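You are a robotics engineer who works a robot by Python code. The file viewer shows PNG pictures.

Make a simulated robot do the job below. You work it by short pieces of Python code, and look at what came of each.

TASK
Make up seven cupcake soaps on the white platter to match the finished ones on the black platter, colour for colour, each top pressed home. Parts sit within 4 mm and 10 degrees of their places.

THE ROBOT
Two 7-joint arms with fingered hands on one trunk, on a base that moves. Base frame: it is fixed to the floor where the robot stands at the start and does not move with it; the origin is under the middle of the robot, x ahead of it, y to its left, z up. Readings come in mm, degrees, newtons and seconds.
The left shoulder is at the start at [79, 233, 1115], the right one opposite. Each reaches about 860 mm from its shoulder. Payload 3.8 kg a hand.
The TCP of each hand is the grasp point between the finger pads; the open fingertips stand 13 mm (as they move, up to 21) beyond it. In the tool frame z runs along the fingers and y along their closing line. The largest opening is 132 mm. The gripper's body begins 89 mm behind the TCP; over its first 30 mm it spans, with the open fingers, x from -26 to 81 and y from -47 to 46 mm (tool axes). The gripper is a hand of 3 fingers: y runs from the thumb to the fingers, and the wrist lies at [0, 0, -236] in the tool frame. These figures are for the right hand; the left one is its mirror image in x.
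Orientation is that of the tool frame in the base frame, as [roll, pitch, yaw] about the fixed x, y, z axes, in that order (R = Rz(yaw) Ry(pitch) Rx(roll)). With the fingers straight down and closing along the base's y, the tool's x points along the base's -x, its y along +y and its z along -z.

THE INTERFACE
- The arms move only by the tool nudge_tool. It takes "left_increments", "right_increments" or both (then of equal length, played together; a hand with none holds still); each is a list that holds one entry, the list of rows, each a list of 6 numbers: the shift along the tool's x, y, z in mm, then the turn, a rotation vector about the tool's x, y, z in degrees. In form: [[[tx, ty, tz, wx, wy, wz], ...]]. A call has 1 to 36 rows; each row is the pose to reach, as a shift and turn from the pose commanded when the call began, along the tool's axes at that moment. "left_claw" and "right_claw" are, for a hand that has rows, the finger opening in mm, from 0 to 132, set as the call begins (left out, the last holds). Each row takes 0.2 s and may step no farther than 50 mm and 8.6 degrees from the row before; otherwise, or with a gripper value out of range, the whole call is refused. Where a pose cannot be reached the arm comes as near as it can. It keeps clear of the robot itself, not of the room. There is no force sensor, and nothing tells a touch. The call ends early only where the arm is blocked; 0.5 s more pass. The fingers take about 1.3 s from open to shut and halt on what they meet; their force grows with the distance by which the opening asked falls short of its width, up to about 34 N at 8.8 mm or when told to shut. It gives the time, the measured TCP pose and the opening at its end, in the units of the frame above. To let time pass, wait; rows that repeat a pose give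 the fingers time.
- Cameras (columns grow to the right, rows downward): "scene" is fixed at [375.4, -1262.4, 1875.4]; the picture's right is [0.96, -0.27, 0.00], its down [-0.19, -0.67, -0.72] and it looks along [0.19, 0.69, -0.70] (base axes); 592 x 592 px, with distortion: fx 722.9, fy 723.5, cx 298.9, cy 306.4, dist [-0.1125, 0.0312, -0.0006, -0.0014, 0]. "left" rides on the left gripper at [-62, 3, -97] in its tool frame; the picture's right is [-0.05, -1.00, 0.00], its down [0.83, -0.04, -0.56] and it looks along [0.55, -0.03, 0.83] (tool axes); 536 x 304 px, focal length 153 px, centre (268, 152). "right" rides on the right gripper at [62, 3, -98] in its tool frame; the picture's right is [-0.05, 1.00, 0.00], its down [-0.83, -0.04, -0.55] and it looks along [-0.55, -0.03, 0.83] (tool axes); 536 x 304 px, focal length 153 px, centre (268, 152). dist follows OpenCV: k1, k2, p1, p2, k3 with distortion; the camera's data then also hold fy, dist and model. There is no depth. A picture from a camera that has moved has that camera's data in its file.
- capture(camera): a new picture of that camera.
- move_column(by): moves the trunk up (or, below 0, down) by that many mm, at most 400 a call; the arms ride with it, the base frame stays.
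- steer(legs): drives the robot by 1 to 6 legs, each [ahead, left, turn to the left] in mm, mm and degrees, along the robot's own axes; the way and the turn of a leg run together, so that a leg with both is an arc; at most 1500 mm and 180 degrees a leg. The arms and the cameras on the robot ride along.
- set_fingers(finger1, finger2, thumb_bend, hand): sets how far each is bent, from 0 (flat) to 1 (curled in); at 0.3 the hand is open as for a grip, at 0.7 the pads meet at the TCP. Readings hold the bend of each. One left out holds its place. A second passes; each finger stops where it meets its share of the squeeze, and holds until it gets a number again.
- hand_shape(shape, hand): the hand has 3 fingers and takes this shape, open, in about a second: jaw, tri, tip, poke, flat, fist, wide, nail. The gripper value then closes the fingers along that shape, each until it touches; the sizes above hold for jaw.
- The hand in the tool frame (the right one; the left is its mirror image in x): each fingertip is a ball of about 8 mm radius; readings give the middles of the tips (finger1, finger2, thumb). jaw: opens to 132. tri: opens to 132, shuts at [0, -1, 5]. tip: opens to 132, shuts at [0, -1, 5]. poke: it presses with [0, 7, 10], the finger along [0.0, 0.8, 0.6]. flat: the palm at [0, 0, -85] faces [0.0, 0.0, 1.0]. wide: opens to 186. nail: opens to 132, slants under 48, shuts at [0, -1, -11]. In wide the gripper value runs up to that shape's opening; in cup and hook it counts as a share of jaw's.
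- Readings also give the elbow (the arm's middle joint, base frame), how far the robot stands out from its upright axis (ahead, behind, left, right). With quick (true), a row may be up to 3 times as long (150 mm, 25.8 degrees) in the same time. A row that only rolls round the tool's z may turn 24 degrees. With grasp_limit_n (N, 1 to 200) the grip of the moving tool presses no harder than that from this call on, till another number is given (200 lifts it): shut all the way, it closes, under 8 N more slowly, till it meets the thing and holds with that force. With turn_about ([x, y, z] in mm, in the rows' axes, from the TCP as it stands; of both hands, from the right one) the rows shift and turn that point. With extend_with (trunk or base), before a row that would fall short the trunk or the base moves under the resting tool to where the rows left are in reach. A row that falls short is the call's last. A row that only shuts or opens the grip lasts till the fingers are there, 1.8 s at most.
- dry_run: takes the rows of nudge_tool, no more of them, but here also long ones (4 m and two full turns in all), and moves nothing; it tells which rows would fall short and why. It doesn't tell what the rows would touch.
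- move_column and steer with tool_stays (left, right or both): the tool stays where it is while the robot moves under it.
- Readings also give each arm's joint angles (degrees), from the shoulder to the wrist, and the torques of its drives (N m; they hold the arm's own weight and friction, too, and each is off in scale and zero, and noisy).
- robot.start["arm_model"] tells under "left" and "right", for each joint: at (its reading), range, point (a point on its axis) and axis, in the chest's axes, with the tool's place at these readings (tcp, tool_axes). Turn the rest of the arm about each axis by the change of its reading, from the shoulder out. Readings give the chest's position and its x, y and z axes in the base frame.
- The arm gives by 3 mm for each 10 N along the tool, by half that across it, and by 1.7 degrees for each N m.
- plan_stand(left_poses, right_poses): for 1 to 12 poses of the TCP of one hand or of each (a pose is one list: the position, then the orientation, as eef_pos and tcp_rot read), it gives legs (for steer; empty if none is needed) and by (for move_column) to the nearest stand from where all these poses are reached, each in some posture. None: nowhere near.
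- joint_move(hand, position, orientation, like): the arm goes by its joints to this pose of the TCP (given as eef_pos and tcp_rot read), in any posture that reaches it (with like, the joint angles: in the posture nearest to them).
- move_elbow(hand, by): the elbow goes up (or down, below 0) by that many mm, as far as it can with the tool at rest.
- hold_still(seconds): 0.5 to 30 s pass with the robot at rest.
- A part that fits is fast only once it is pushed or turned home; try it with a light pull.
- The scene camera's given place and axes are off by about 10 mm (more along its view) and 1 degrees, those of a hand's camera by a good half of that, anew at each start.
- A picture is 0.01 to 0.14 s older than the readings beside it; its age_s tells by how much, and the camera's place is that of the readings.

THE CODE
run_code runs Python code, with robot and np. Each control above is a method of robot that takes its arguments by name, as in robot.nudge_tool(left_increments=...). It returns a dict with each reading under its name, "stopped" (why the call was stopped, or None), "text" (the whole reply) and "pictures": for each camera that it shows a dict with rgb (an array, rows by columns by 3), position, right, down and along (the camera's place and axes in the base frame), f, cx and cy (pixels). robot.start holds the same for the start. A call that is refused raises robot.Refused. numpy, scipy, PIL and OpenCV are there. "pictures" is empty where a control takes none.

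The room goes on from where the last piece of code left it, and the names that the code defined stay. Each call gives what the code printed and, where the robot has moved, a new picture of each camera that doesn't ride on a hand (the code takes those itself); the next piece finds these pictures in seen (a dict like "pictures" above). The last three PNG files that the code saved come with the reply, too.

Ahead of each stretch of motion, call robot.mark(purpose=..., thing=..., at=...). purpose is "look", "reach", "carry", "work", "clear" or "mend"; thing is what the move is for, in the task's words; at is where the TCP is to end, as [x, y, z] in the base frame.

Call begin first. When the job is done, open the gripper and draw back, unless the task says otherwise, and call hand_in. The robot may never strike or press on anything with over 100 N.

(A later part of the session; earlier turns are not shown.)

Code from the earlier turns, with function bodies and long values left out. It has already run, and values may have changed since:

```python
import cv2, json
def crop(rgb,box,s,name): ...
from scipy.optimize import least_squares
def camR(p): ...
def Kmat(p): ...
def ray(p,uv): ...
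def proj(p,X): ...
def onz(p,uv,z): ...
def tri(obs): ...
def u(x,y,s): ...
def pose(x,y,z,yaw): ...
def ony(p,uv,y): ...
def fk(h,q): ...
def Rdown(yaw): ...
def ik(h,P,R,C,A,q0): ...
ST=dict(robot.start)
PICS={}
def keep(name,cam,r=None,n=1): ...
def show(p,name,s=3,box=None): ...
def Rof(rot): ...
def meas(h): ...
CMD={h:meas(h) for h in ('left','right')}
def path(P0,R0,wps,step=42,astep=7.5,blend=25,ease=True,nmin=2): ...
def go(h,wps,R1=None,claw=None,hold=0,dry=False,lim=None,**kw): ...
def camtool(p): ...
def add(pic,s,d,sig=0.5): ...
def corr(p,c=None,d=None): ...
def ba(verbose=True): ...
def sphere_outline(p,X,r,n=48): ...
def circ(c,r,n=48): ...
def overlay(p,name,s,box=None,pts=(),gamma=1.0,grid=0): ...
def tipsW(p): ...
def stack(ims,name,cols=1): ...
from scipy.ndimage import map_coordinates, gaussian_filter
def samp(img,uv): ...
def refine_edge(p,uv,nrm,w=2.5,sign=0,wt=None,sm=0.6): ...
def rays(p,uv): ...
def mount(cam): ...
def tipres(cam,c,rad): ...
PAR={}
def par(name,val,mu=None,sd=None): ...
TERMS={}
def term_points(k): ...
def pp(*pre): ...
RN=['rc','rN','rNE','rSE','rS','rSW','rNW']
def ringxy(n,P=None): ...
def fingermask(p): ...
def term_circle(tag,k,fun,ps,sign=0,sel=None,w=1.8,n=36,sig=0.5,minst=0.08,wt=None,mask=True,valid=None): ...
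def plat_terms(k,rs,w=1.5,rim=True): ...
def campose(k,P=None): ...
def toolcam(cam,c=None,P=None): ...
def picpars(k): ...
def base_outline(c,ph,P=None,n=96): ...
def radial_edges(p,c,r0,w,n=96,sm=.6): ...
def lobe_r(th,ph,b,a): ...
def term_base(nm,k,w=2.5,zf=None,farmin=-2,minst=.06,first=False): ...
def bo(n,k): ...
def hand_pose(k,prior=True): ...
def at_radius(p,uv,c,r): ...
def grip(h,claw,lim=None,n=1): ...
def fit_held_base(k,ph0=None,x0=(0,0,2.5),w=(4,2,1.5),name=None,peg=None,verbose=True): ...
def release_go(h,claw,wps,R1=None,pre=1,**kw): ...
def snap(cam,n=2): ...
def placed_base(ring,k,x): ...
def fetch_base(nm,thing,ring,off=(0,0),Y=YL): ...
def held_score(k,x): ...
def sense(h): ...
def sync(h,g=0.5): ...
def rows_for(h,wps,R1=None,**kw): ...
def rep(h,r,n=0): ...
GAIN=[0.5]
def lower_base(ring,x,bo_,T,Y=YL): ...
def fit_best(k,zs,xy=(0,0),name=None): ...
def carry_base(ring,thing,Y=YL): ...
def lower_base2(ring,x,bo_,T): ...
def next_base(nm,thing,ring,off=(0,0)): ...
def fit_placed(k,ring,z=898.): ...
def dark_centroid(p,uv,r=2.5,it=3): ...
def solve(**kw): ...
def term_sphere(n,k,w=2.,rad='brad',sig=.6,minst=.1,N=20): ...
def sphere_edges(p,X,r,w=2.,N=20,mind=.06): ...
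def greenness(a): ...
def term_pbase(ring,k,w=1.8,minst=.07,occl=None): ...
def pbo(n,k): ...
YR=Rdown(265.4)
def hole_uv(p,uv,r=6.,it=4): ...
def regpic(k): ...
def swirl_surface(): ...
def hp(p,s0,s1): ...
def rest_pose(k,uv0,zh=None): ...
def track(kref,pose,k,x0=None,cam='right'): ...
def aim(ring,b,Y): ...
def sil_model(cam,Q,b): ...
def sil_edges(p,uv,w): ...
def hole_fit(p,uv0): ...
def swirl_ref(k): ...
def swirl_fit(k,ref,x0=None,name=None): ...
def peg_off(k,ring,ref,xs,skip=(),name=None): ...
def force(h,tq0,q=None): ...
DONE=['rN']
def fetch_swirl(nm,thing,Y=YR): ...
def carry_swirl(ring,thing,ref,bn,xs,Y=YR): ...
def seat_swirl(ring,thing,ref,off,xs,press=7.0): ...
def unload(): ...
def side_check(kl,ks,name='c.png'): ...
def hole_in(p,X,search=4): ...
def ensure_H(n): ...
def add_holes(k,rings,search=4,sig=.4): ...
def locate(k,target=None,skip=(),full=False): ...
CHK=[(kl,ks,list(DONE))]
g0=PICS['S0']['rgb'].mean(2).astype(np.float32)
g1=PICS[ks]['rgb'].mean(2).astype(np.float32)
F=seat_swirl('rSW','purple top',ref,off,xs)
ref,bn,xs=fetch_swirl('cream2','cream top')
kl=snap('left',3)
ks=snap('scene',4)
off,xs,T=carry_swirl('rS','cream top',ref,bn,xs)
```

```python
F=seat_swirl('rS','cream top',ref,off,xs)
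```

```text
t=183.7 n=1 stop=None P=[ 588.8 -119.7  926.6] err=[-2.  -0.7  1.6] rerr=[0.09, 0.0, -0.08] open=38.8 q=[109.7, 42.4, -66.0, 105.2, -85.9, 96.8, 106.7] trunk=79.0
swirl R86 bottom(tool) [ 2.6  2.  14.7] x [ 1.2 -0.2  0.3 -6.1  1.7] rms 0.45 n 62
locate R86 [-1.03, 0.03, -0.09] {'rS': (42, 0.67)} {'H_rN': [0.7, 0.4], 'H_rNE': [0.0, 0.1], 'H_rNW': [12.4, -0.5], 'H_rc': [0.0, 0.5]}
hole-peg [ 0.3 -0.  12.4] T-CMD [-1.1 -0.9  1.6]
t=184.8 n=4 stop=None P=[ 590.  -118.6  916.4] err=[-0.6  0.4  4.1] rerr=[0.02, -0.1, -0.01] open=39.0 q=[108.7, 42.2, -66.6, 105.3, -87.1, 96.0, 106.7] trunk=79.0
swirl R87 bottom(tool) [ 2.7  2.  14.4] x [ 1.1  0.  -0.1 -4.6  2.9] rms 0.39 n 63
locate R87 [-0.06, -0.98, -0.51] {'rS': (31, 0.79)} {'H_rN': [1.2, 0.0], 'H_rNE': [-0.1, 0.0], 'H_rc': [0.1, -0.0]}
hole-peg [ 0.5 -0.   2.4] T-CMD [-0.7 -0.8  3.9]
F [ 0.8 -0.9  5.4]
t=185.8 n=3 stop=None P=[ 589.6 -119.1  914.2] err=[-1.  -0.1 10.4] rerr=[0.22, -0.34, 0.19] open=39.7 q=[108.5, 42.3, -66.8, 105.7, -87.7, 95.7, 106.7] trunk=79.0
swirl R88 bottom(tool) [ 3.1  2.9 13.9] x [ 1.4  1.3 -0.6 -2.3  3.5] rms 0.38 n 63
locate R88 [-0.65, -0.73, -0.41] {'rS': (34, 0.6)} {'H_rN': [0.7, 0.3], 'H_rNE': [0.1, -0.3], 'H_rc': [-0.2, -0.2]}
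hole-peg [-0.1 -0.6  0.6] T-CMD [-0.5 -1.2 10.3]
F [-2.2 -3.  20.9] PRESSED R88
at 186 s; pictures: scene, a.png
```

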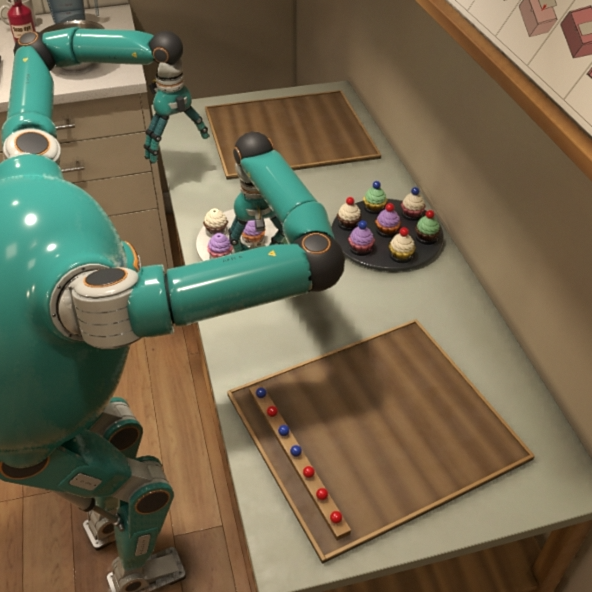

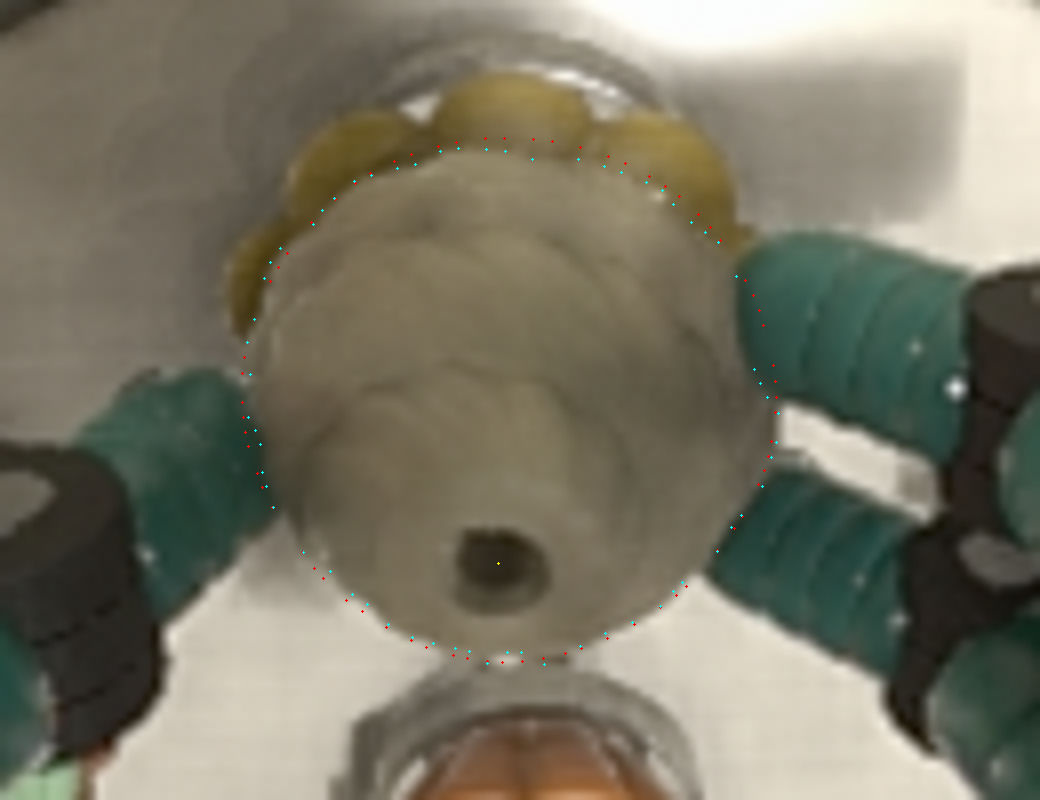

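```python
robot.mark(purpose='work',thing='cream top',at=list(CMD['right'][0]+[0,0,13]))
GAIN[0]=0
go('right',[CMD['right'][0]+[0,0,13.2]],nmin=2,ease=False)
k=snap('right',3); Qn,bn,xs2=swirl_fit(k,ref,xs); locate(k,skip=('rS',)); T,R=hand_pose(k,False); print(T+R@bn-np.r_[PAR['B_rS'][:2],PAR['zbtop'][0]])
stack([overlay(campose(kk),None,8,(215,90,325,180),[pbo('rS',kk)],gamma=.7) for kk in ('R86','R87','R88',k)],'a.png',2)
```

```text
t=186.7 n=2 stop=None P=[ 590.6 -118.3  918.3] err=[0.1 0.7 1.3] rerr=[-0.37, 0.37, -0.16] open=39.2 q=[109.0, 42.1, -66.5, 104.9, -86.9, 96.3, 106.5] trunk=79.0
swirl R89 bottom(tool) [ 3.1  3.  14.8] x [ 1.4  1.   0.3 -4.7  3.3] rms 0.35 n 64
locate R89 [-0.12, -0.69, -0.06] {} {'H_rN': [0.6, 0.2], 'H_rNE': [0.5, 0.4], 'H_rc': [0.3, 0.4]}
[0.3 0.3 3.6]
at 187 s; pictures: scene, a.png
```

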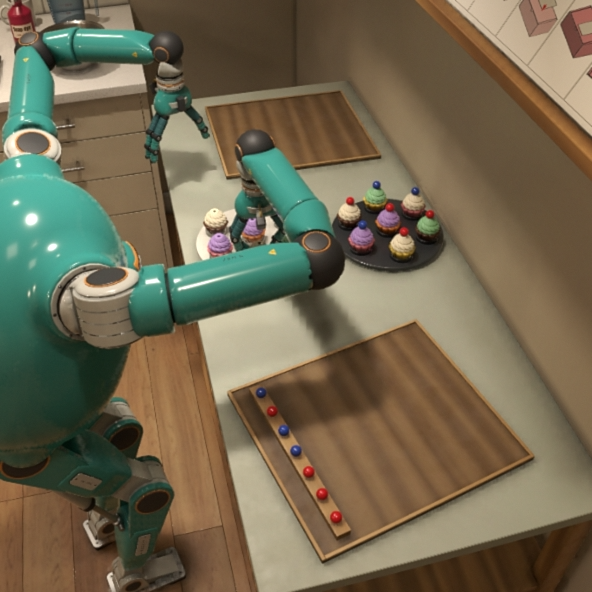

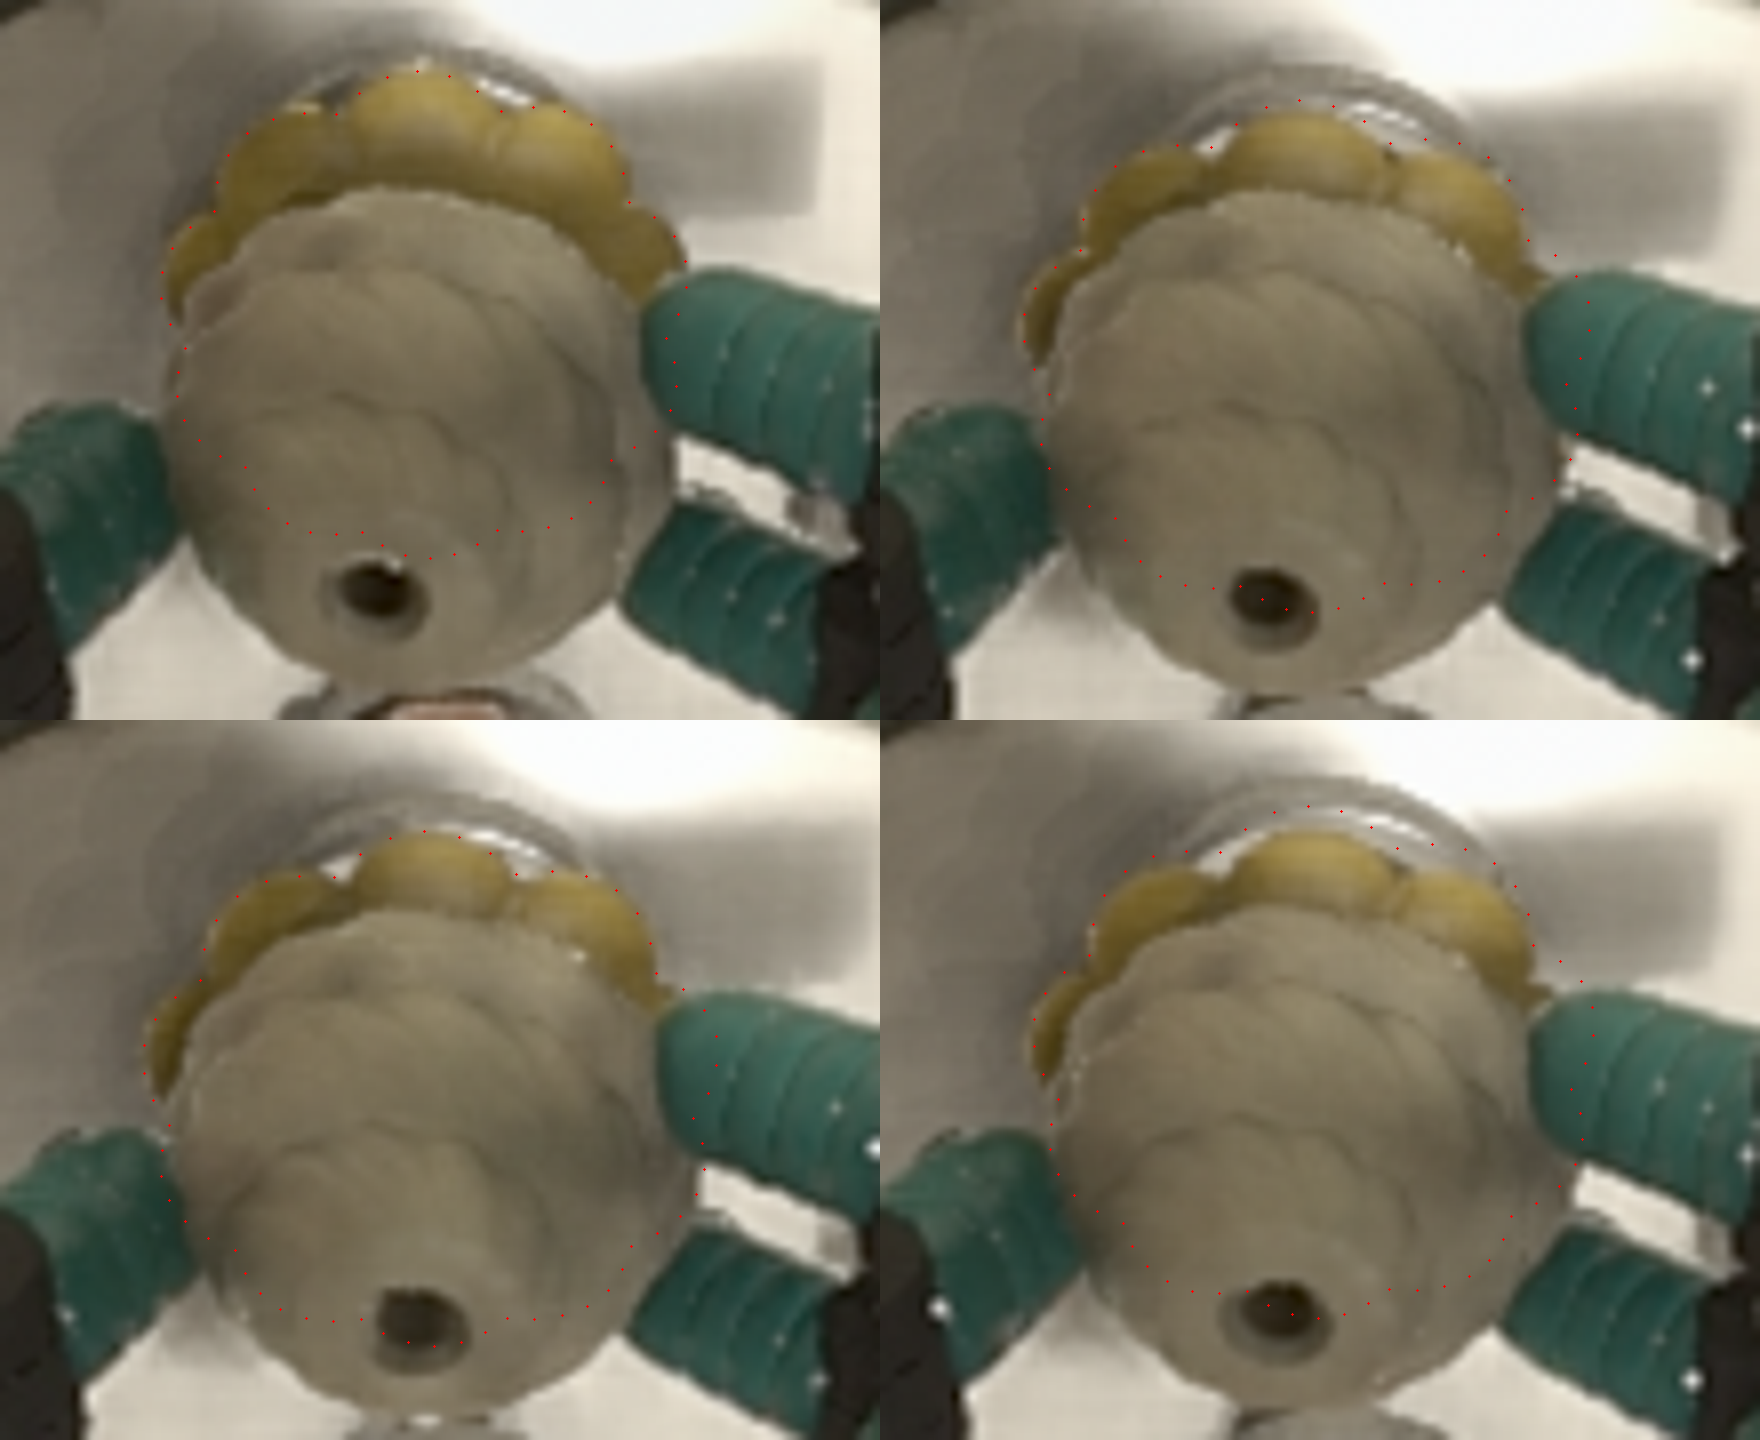

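```python
go('right',[CMD['right'][0]+[0,0,-3.8]],nmin=1)
GAIN[0]=0.5
b=PAR['pt_b0']; P0=CMD['right'][0]
robot.mark(purpose='reach',thing='blue berry',at=[b[0],b[1],896])
release_go('right',68,[np.r_[P0[:2],968],[b[0]+79,b[1]-62,945]],YR,blend=24)
kl=snap('left',3); ks=snap('scene',4); CHK.append((kl,ks,list(DONE)))
r=robot.steer(legs=[[-58.6,79.8,0]]); ST.update(r); print(r['stopped'],r['robot x, y, heading'],r['right_eef_pos'],r['left_eef_pos'])
for h in ('left','right'): CMD[h]=sense(h)
kl2=snap('left',3); ks2=snap('scene',4); kr=snap('right',3); CHK.append((kl2,ks2,list(DONE)))
side_check(kl,ks)
overlay(campose(kr),'a.png',3,None,[proj(campose(kr),np.vstack([sphere_outline(campose(kr),PAR['pt_b%d'%i],9) for i in range(2)]))]); overlay(campose(kl2),'b.png',3)
```

```text
t=187.2 n=1 stop=None P=[ 590.3 -119.4  916.3] err=[-0.3 -0.4  3.1] rerr=[0.07, 0.1, 0.0] open=39.2 q=[108.7, 42.2, -66.6, 105.1, -87.1, 96.2, 106.5] trunk=79.0
t=191.3 n=13 stop=None P=[ 589.4 -531.3  946.4] err=[-0.9 -0.1  1.4] rerr=[0.16, 0.03, -0.04] open=67.6 q=[84.0, 123.6, -61.2, 129.2, -69.3, 78.1, 49.1] trunk=79.0
None [87.1, -156.9, 14.8] [512.3, -469.1, 946.8] [399.7, 293.0, 976.0]
at 193 s; pictures: scene, c.png, a.png, b.png
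```

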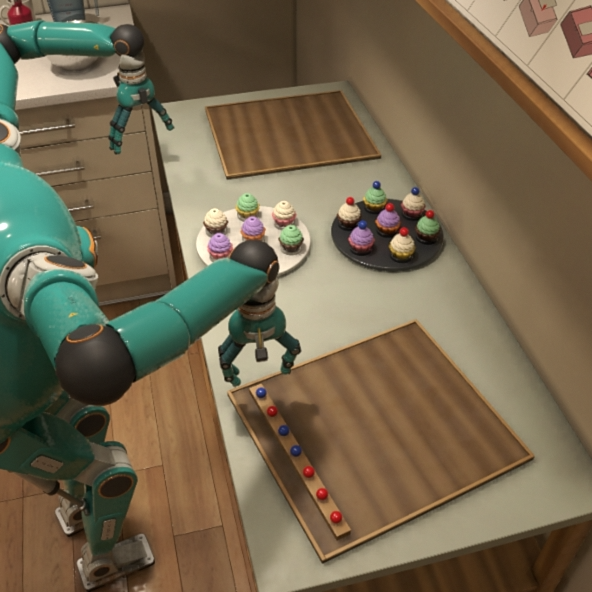

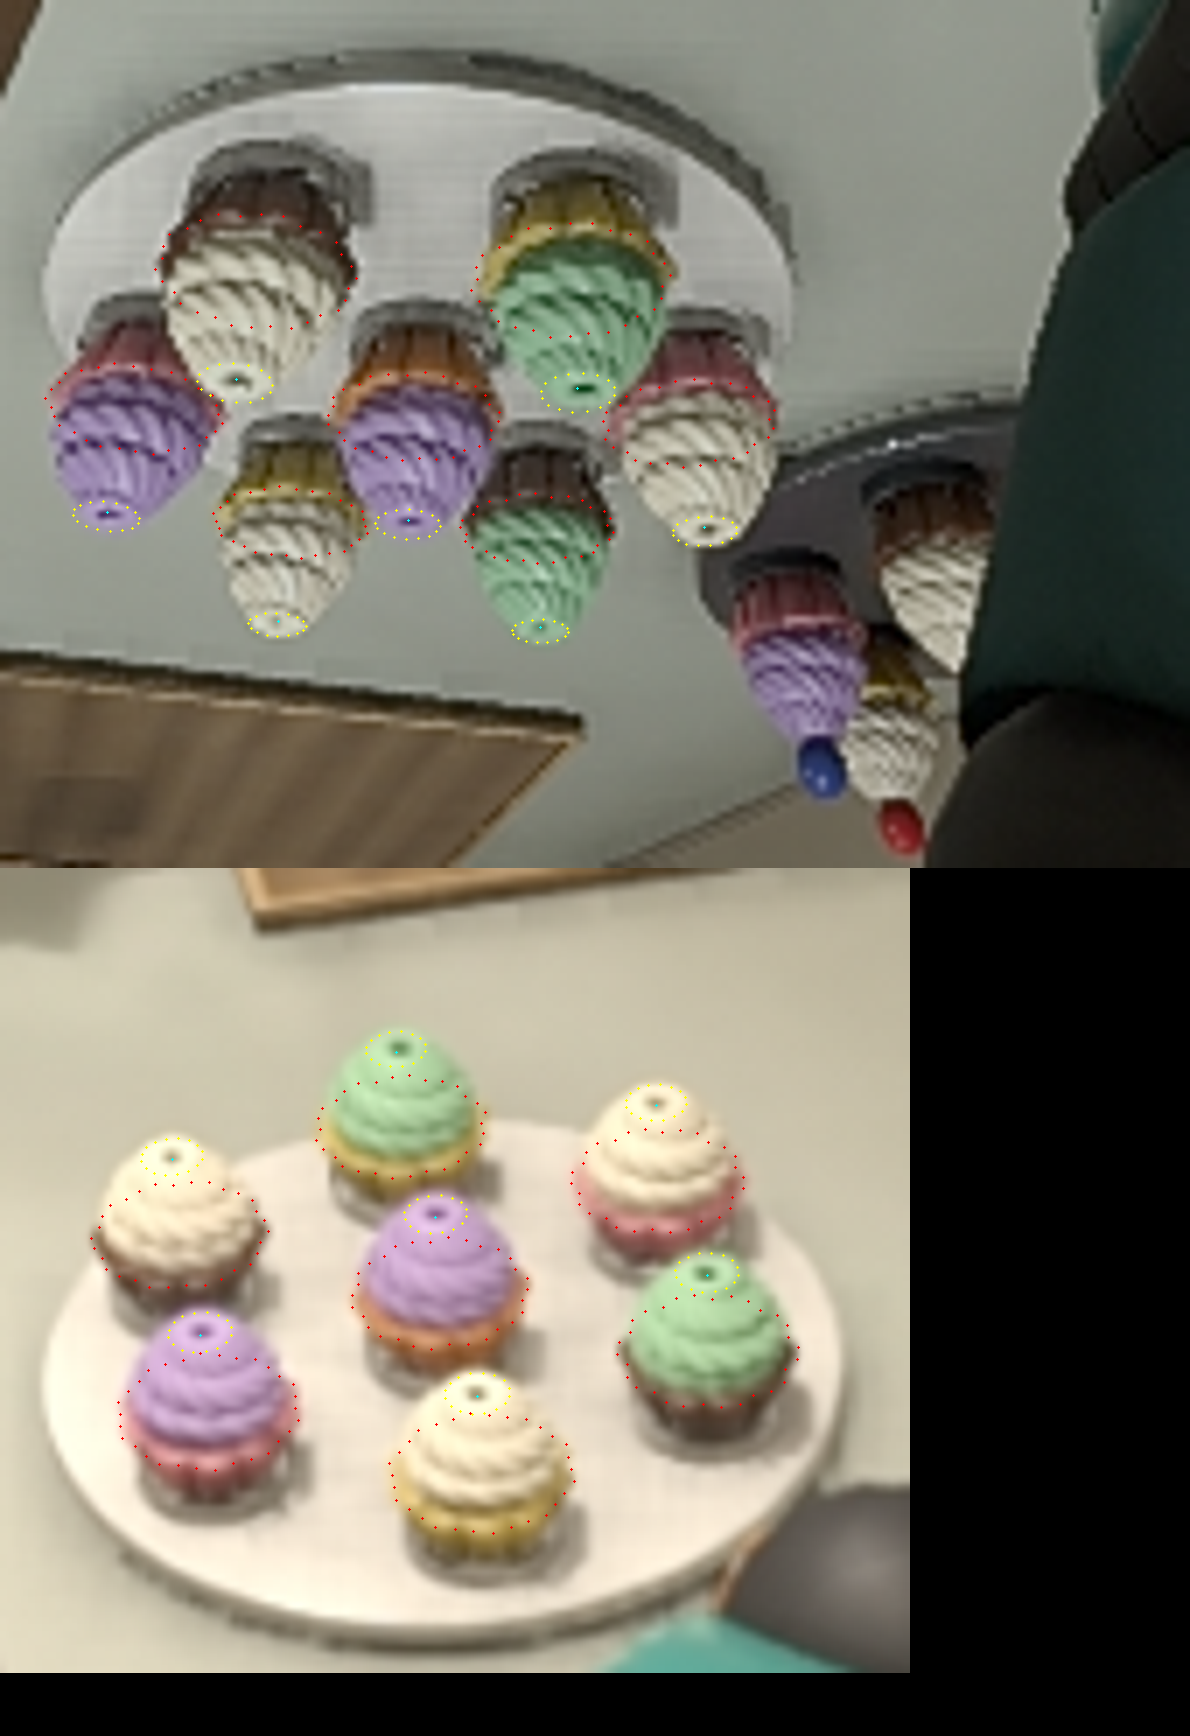

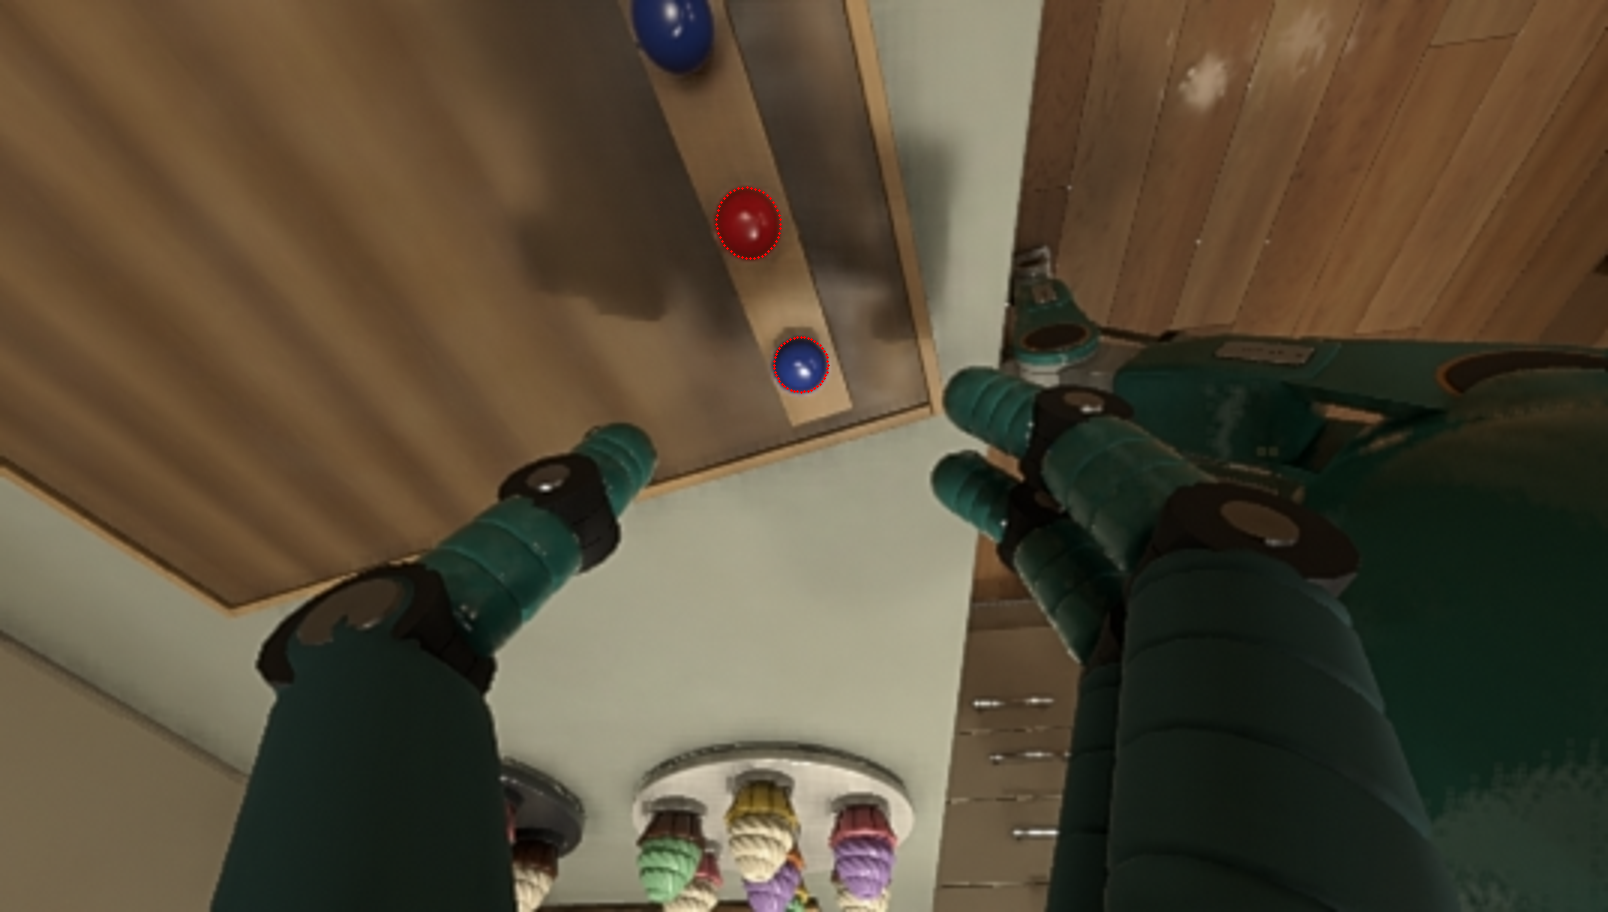

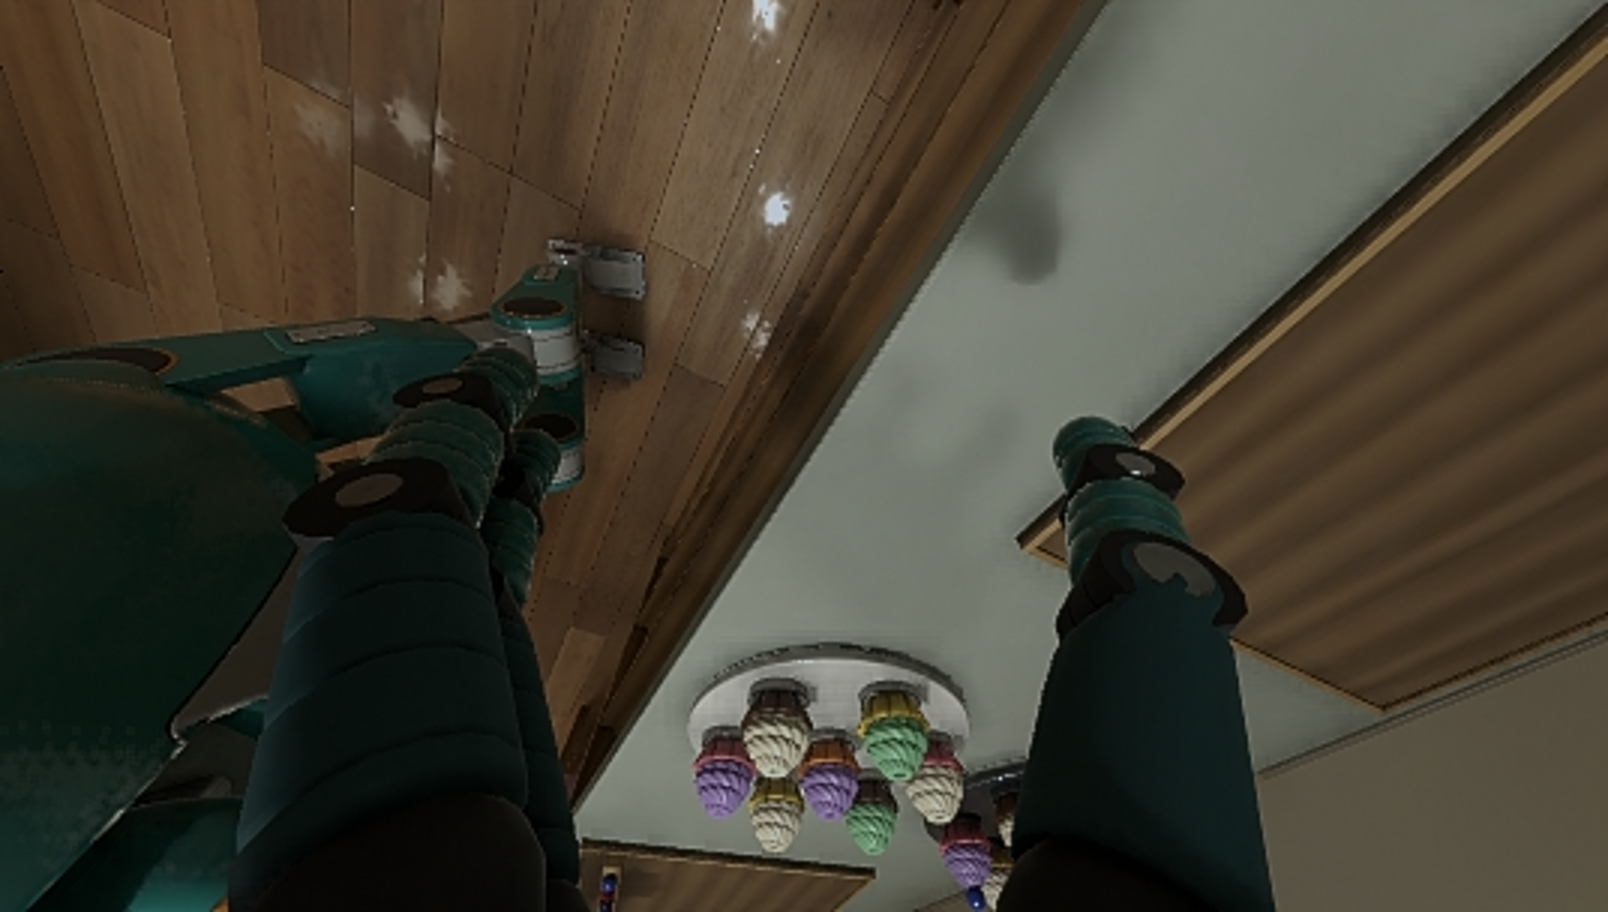

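```python
for k in ('R62','R63','R70','R71','R78','R79','R86','R87','R88','R89','R54'):
    for t in [t for t in TERMS if t.endswith('_'+k)]: TERMS.pop(t)
for kl_,ks_,dn in CHK[1:-1]: add_holes(kl_,dn,2.5,.4); add_holes(ks_,dn,2.5,.35)
add_holes(ks2,[n for n in DONE if n!='rS'],2.5,.35)
for k,dn in (('R53',['rNE']),('R61',['rN']),('R69',['rNE','rN']),('R77',['rN','rNW','rSE']),('R85',['rN','rNE','rc'])): add_holes(k,dn,3,.4)
for it in range(2):
    for n in ('b0','b1'): term_sphere(n,kr,2.5,N=30)
    plat_terms(kr,[]); solve(it=2)
pp('cal_r','zb','zH','zk','brad','pt_H','pt_b')
for n in RN: print(n,PAR['pt_H_'+n][:2]-ringxy(n))
def berry_tool(k,X0,r=None,zfix=None,w=(3,2,1.5)):
    """berry centre in the tool frame from its outline"""
    p=dict(toolcam('right')); p['rgb']=PICS[k]['rgb']; X=np.array(X0,float); r=r or BR
    for wi in w:
        uv,e=sphere_edges(p,X,r,wi,36,.05); v=rays(p,e)
        s=least_squares(lambda x:np.r_[(np.linalg.norm(np.cross(v,x-p['position']),axis=1)-r)/.3,(x[2]-(X0[2] if zfix is None else zfix))/(3 if zfix is None else .1)],X,loss='soft_l1'); X=s.x
    return X,e,np.mean(np.linalg.norm(np.cross(v,X-p['position']),axis=1)),p
BR=8.85
b=PAR['pt_b0']; BT=np.array([0,2.2,5.4])
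c=b-CMD['right'][1]@BT
go('right',[c+[0,0,25],c],YR,claw=34,blend=8)
k=snap('right',3); T,R=hand_pose(k); X,e,rr,p=berry_tool(k,R.T@(b-T),zfix=(R.T@(b-T))[2]); print(k,X,rr,R.T@(b-T),ST['right_fingertips'])
overlay(p,'a.png',10,(210,90,330,180),[e,proj(p,np.vstack([sphere_outline(p,x,7.8) for x in PICS[k]['tips']]))],gamma=.7)
```

```text
cal_right [1.31, -1.18, 7.79, -0.59, -0.01, 0.29] +- [0.23, 0.33, 0.48, 0.05, 0.04, 0.04]
pt_b0 [511.26, -469.07, 891.21] +- [0.28, 0.28, 0.56]
pt_b1 [520.47, -512.96, 890.99] +- [0.29, 0.28, 0.57]
pt_b2 [529.43, -557.17, 891.33] +- [0.36, 0.4, 0.58]
pt_b3 [538.5, -601.3, 891.33] +- [0.37, 0.41, 0.59]
pt_b4 [547.44, -645.3, 891.2] +- [0.42, 0.44, 0.6]
pt_b5 [556.65, -689.3, 891.19] +- [0.44, 0.46, 0.6]
pt_b6 [565.66, -733.42, 891.15] +- [0.46, 0.49, 0.6]
zberry [891.2] +- [0.57]
zk [939.04] +- [0.59]
zbtop [899.37] +- [0.52]
brad [8.72] +- [0.05]
zH [929.44] +- [0.55]
pt_H_rN [601.04, 53.17, 929.26] +- [0.26, 0.33, 0.55]
pt_H_rNE [672.88, 3.04, 929.56] +- [0.29, 0.28, 0.54]
pt_H_rNW [521.35, 15.67, 929.29] +- [0.26, 0.36, 0.56]
pt_H_rc [593.76, -34.7, 929.5] +- [0.29, 0.41, 0.57]
pt_H_rSE [665.94, -84.75, 929.43] +- [0.36, 0.31, 0.56]
pt_H_rSW [514.26, -72.43, 929.57] +- [0.37, 0.53, 0.6]
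pt_H_rS [586.61, -122.22, 929.53] +- [0.57, 0.71, 0.66]
rc [-0.   0.1]
rN [0.2 0.2]
rNE [-0.4  0.1]
rSE [-0.3  0. ]
rS [-0.1  0.3]
rSW [0.  0.1]
rNW [0.  0.4]
t=193.8 n=2 stop=None P=[ 513.3 -469.7  895.7] err=[-0.2 -0.4 -0.9] rerr=[-0.05, 0.08, 0.11] open=40.2 q=[78.9, 121.0, -65.5, 130.6, -75.8, 70.0, 51.1] trunk=79.0
R95 [0.4 1.9 4.6] 8.40803406653253 [-0.4  2.1  4.5] [[12.0, 27.2, 4.0], [-13.0, 27.1, 4.5], [-0.6, -26.0, 2.9]]
at 194 s; pictures: scene, a.png
```

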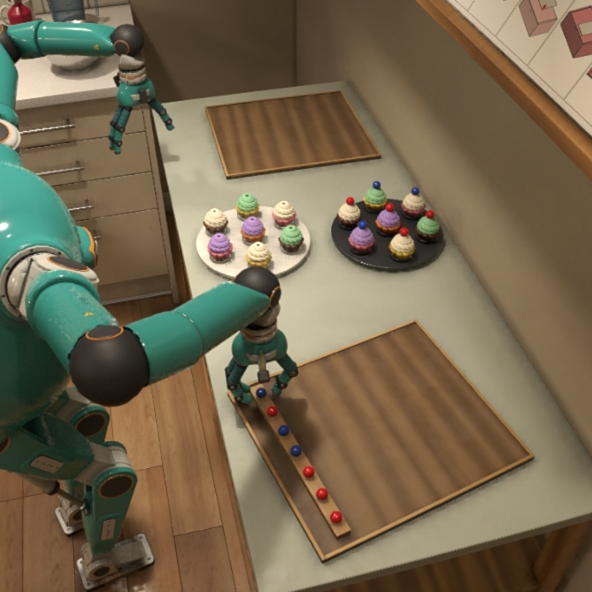

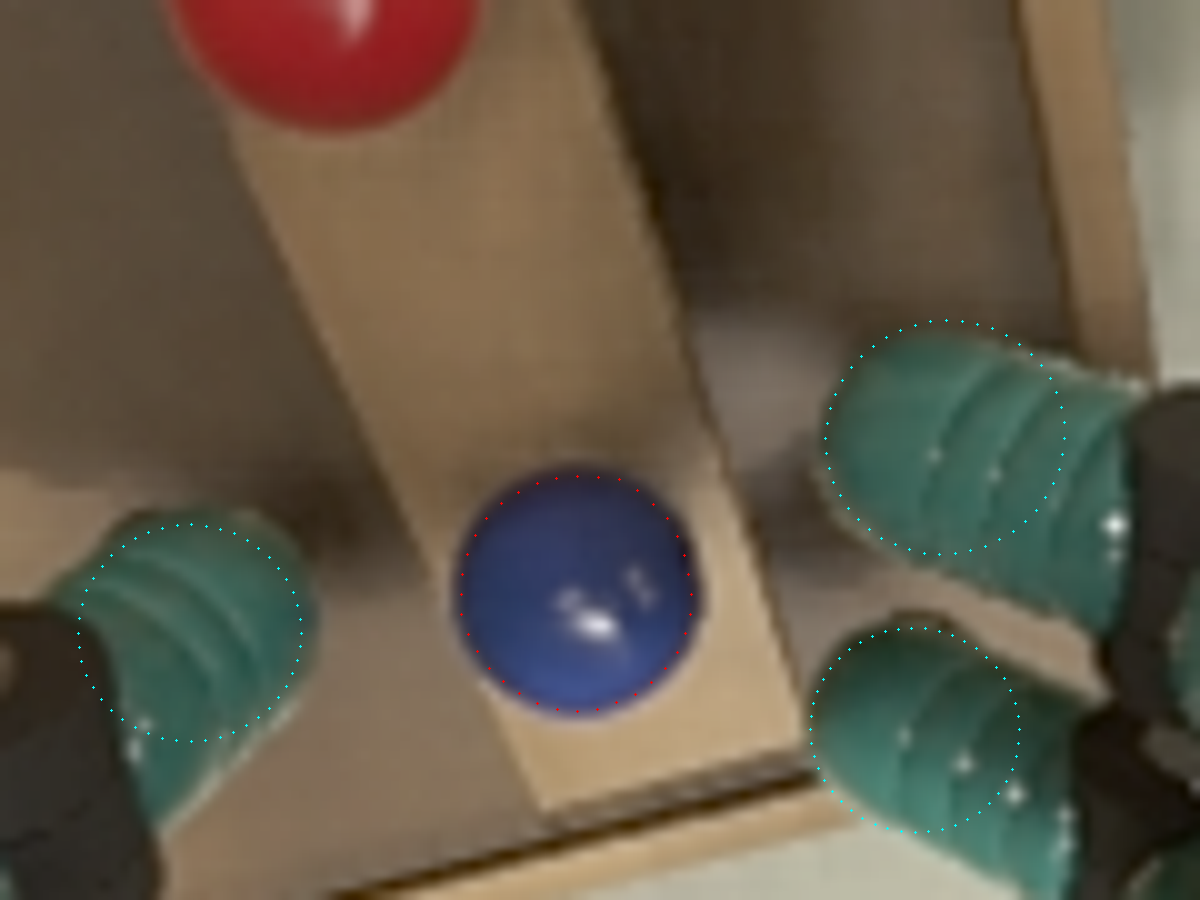

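```python
grip('right',0,8)
kb=snap('right',3); Xb,e,rr,p=berry_tool(kb,X,r=8.4,zfix=X[2]); print(Xb,rr)
robot.mark(purpose='carry',thing='blue berry',at=[*PAR['pt_H_rN'][:2],944])
GAIN[0]=0.2
go('right',[CMD['right'][0]+[0,0,30]],nmin=4)
kc=snap('right',3); Xc,e,rr,p=berry_tool(kc,Xb,r=8.4,zfix=X[2]); print(Xc,rr,ST['right_fingertips'])
ks=snap('scene',8); kl=snap('left',4)
stack([overlay(PICS[kk],None,9,(225,95,315,180),gamma=.7) for kk in (kb,kc)],'a.png',2)
T,R=hand_pose(kc); B=T+R@Xc; S=campose(ks); c=proj(S,B)[0]
overlay(S,'b.png',18,(c[0]-28,c[1]-22,c[0]+28,c[1]+32),[proj(S,sphere_outline(S,B,9,24)),proj(S,[B-[0,0,z] for z in (10,15,20,25)])])
```

```text
t=195.8 n=0 stop=None P=[ 512.8 -469.4  896. ] err=[-0.5  0.1 -0.1] rerr=[-0.03, 0.02, 0.11] open=13.2 q=[78.9, 121.1, -65.5, 130.7, -75.8, 70.0, 51.0] trunk=79.0
[[11.6, 12.9, 4.8], [-11.9, 20.4, 5.5], [-0.3, -11.2, 3.1]] [0.68, 0.63, 0.68]
[-1.8  1.   4.6] 8.575308791101426
t=197.0 n=4 stop=None P=[ 512.9 -470.   927.9] err=[-0.5 -0.5  1.7] rerr=[-0.03, -0.12, -0.14] open=12.7 q=[80.9, 122.9, -62.0, 129.8, -71.6, 74.5, 49.6] trunk=79.0
[-2.1  4.3  4.6] 8.517672899533409 [[12.4, 12.2, 4.5], [-12.8, 17.2, 4.9], [-0.8, -12.1, 2.4]]
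at 197 s; pictures: scene, a.png, b.png
```

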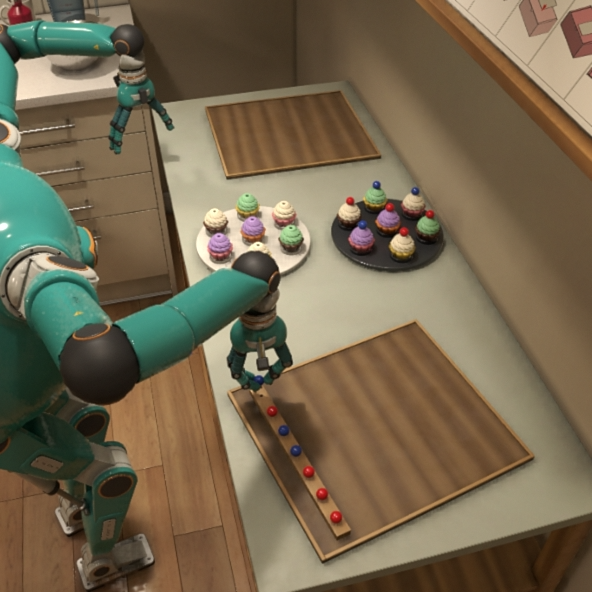

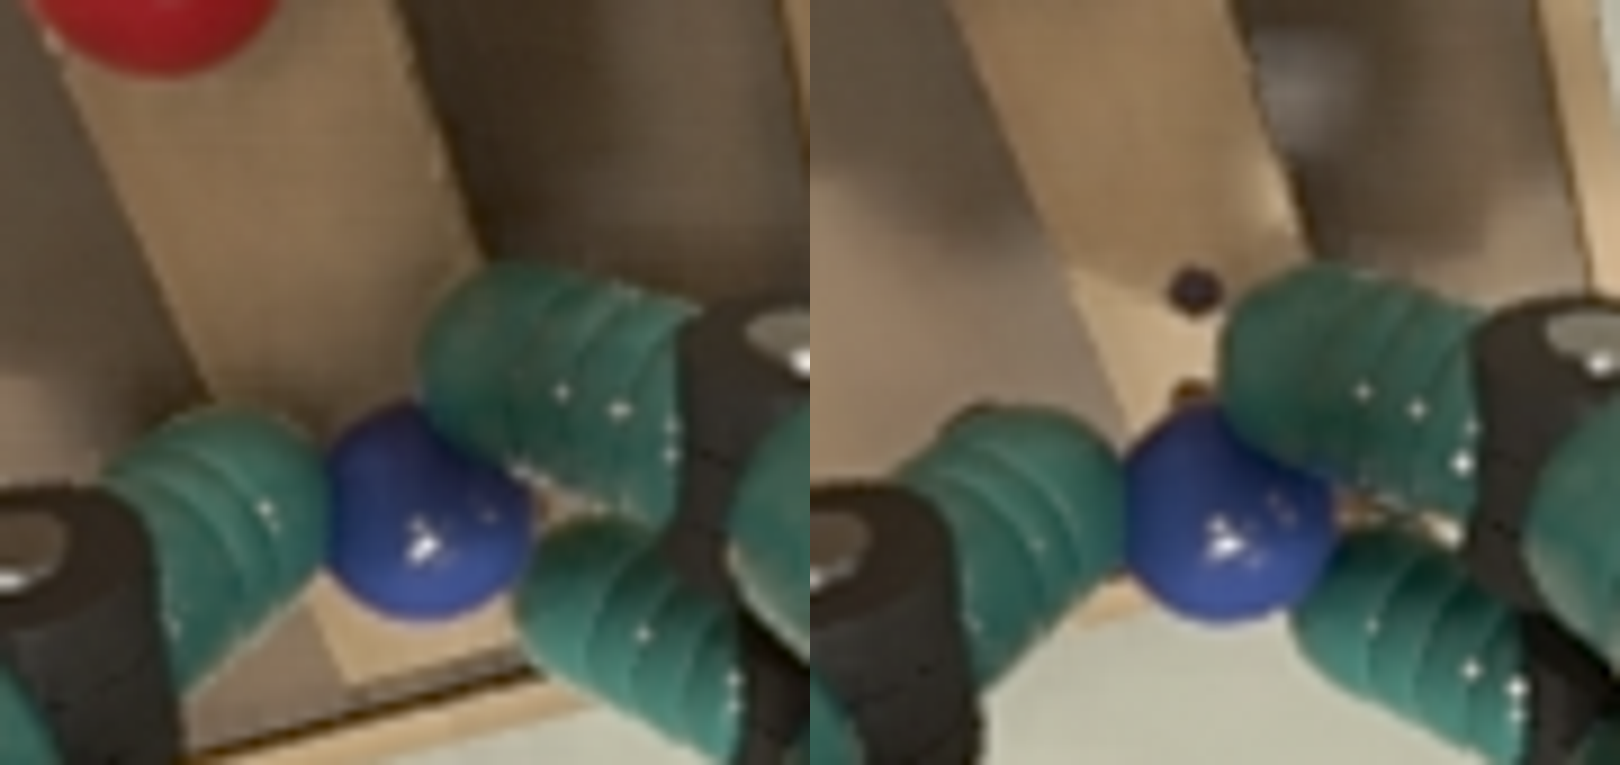

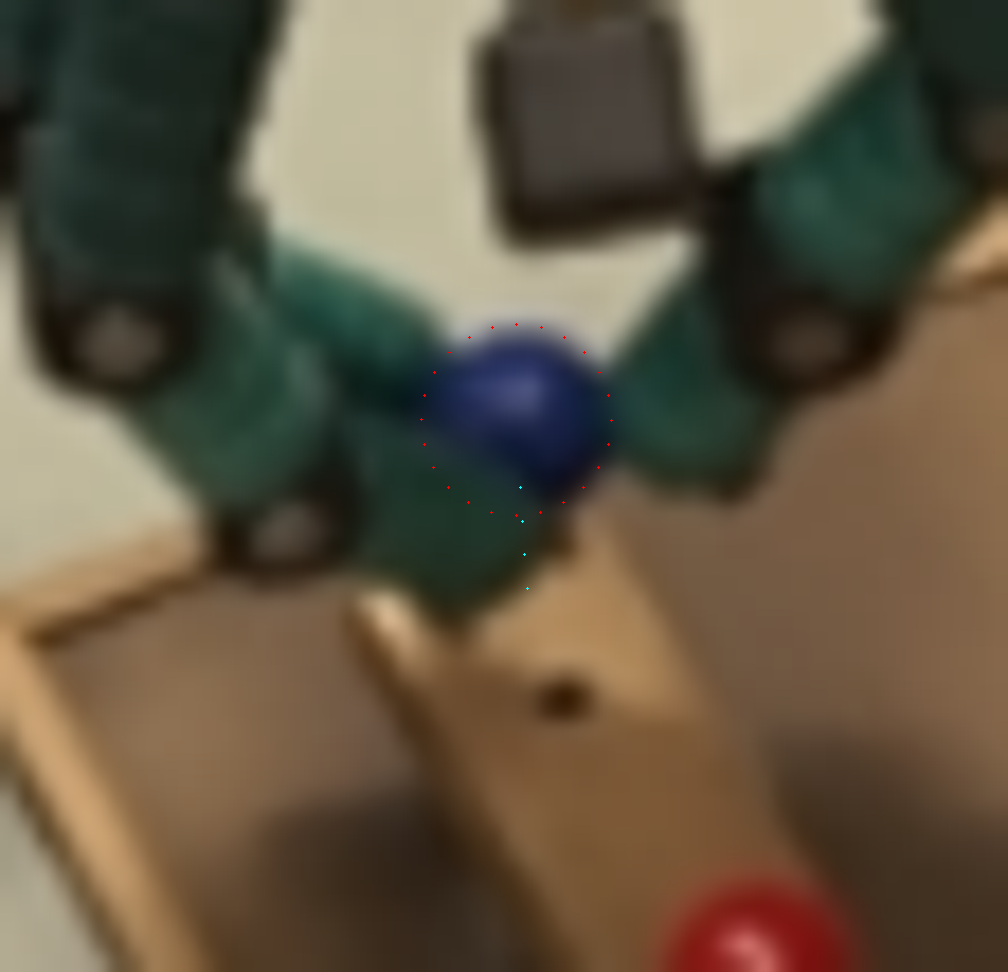

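```python
def berry_fit(k,X0,zs=1.0,r=8.9):
    p=dict(toolcam('right')); a=PICS[k]['rgb']; p['rgb']=a; X=np.array(X0,float)
    g=gaussian_filter(a,(.4,.4,0))
    for wi in (5,3,1.8):
        N=48; uv=proj(p,sphere_outline(p,X,r,N)); c=proj(p,X)[0]; nr=uv-c; nr/=np.linalg.norm(nr,axis=1)[:,None]
        col=np.median(samp(g,proj(p,sphere_outline(p,X,r*.5,16))),0); blue=col[2]>col[0]
        f=(g[...,2]-np.maximum(g[...,0],g[...,1])) if blue else (g[...,0]-1.6*g[...,1]); f=f[...,None].repeat(3,2)
        t=np.arange(-wi-2,wi+2.01,.1); e=[]; tips=PICS[k]['tips']
        for q,m in zip(uv,nr):
            v=rays(p,q)[0]; d=tips[0]-p['position']
            if np.linalg.norm(np.cross(v,d))<9 or np.linalg.norm(np.cross(v,d+[0,7,-7]))<9: continue   # hidden by the near finger
            s=samp(f,q+np.outer(t,m))[:,0]; gr=(s[:-10]-s[10:]); tt_=t[5:-5]; gr[np.abs(tt_)>wi]=0; i=np.argmax(gr)
            if gr[i]>4: ww=np.maximum(gr-.6*gr[i],0)*(np.abs(tt_-tt_[i])<1.5); e.append(q+m*(ww@tt_)/ww.sum())
        e=np.array(e); v=rays(p,e)
        s=least_squares(lambda x:np.r_[(np.linalg.norm(np.cross(v,x[:3]-p['position']),axis=1)-x[3])/.3,(x[2]-X0[2])/zs,(x[3]-8.9)/.25],np.r_[X,r],loss='cauchy'); X=s.x[:3]
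    return X,s.x[3],e,p
for kk in ('R95',kb,kc):
    Xc,rr,e,p=berry_fit(kk,[-1,3,4.6],zs=.3); print(kk,Xc,round(rr,2),[round(float(np.linalg.norm(t-Xc)),1) for t in PICS[kk]['tips']])
P_=campose(kc); hu=hole_uv(P_,np.array(u(1195-810,289,9))+[225,95],4.5); o,v=ray(P_,hu); b=PAR['pt_b0']; t=(b[:2]-o[:2])@v[:2]/(v[:2]@v[:2]); print('rack hole',o+v*t,b)
o,v=ray(S,np.array(u(563,698,18))+[int(c[0]-28),int(c[1]-22)]); t=(b[:2]-o[:2])@v[:2]/(v[:2]@v[:2]); print('rack hole (scene)',o+v*t)
def stem_pts(Xc,tip,r0=2.):
    d=tip-Xc; d/=np.linalg.norm(d); a=np.cross(d,[0,1,0]); a/=np.linalg.norm(a); b=np.cross(d,a); t=np.linspace(0,2*np.pi,20,endpoint=False)
    return tip+r0*(np.outer(np.cos(t),a)+np.outer(np.sin(t),b))
overlay(p,'a.png',24,(250,122,292,168),[e,proj(p,sphere_outline(p,Xc,rr))]+[proj(p,stem_pts(Xc,np.array([.2,1.3,Xc[2]+L]))) for L in (17,19)],gamma=.7)
```

```text
R95 [0.5 2.  4.6] 8.89 [27.7, 28.5, 28.1]
R96 [-2.   5.1  4.6] 8.9 [15.7, 18.2, 16.5]
R97 [-1.9  4.4  4.6] 8.98 [16.3, 16.8, 16.7]
rack hole [ 511.1 -469.1  881.8] [ 511.3 -469.1  891.2]
rack hole (scene) [ 511.3 -469.1  882.5]
at 197 s; pictures: a.png
```

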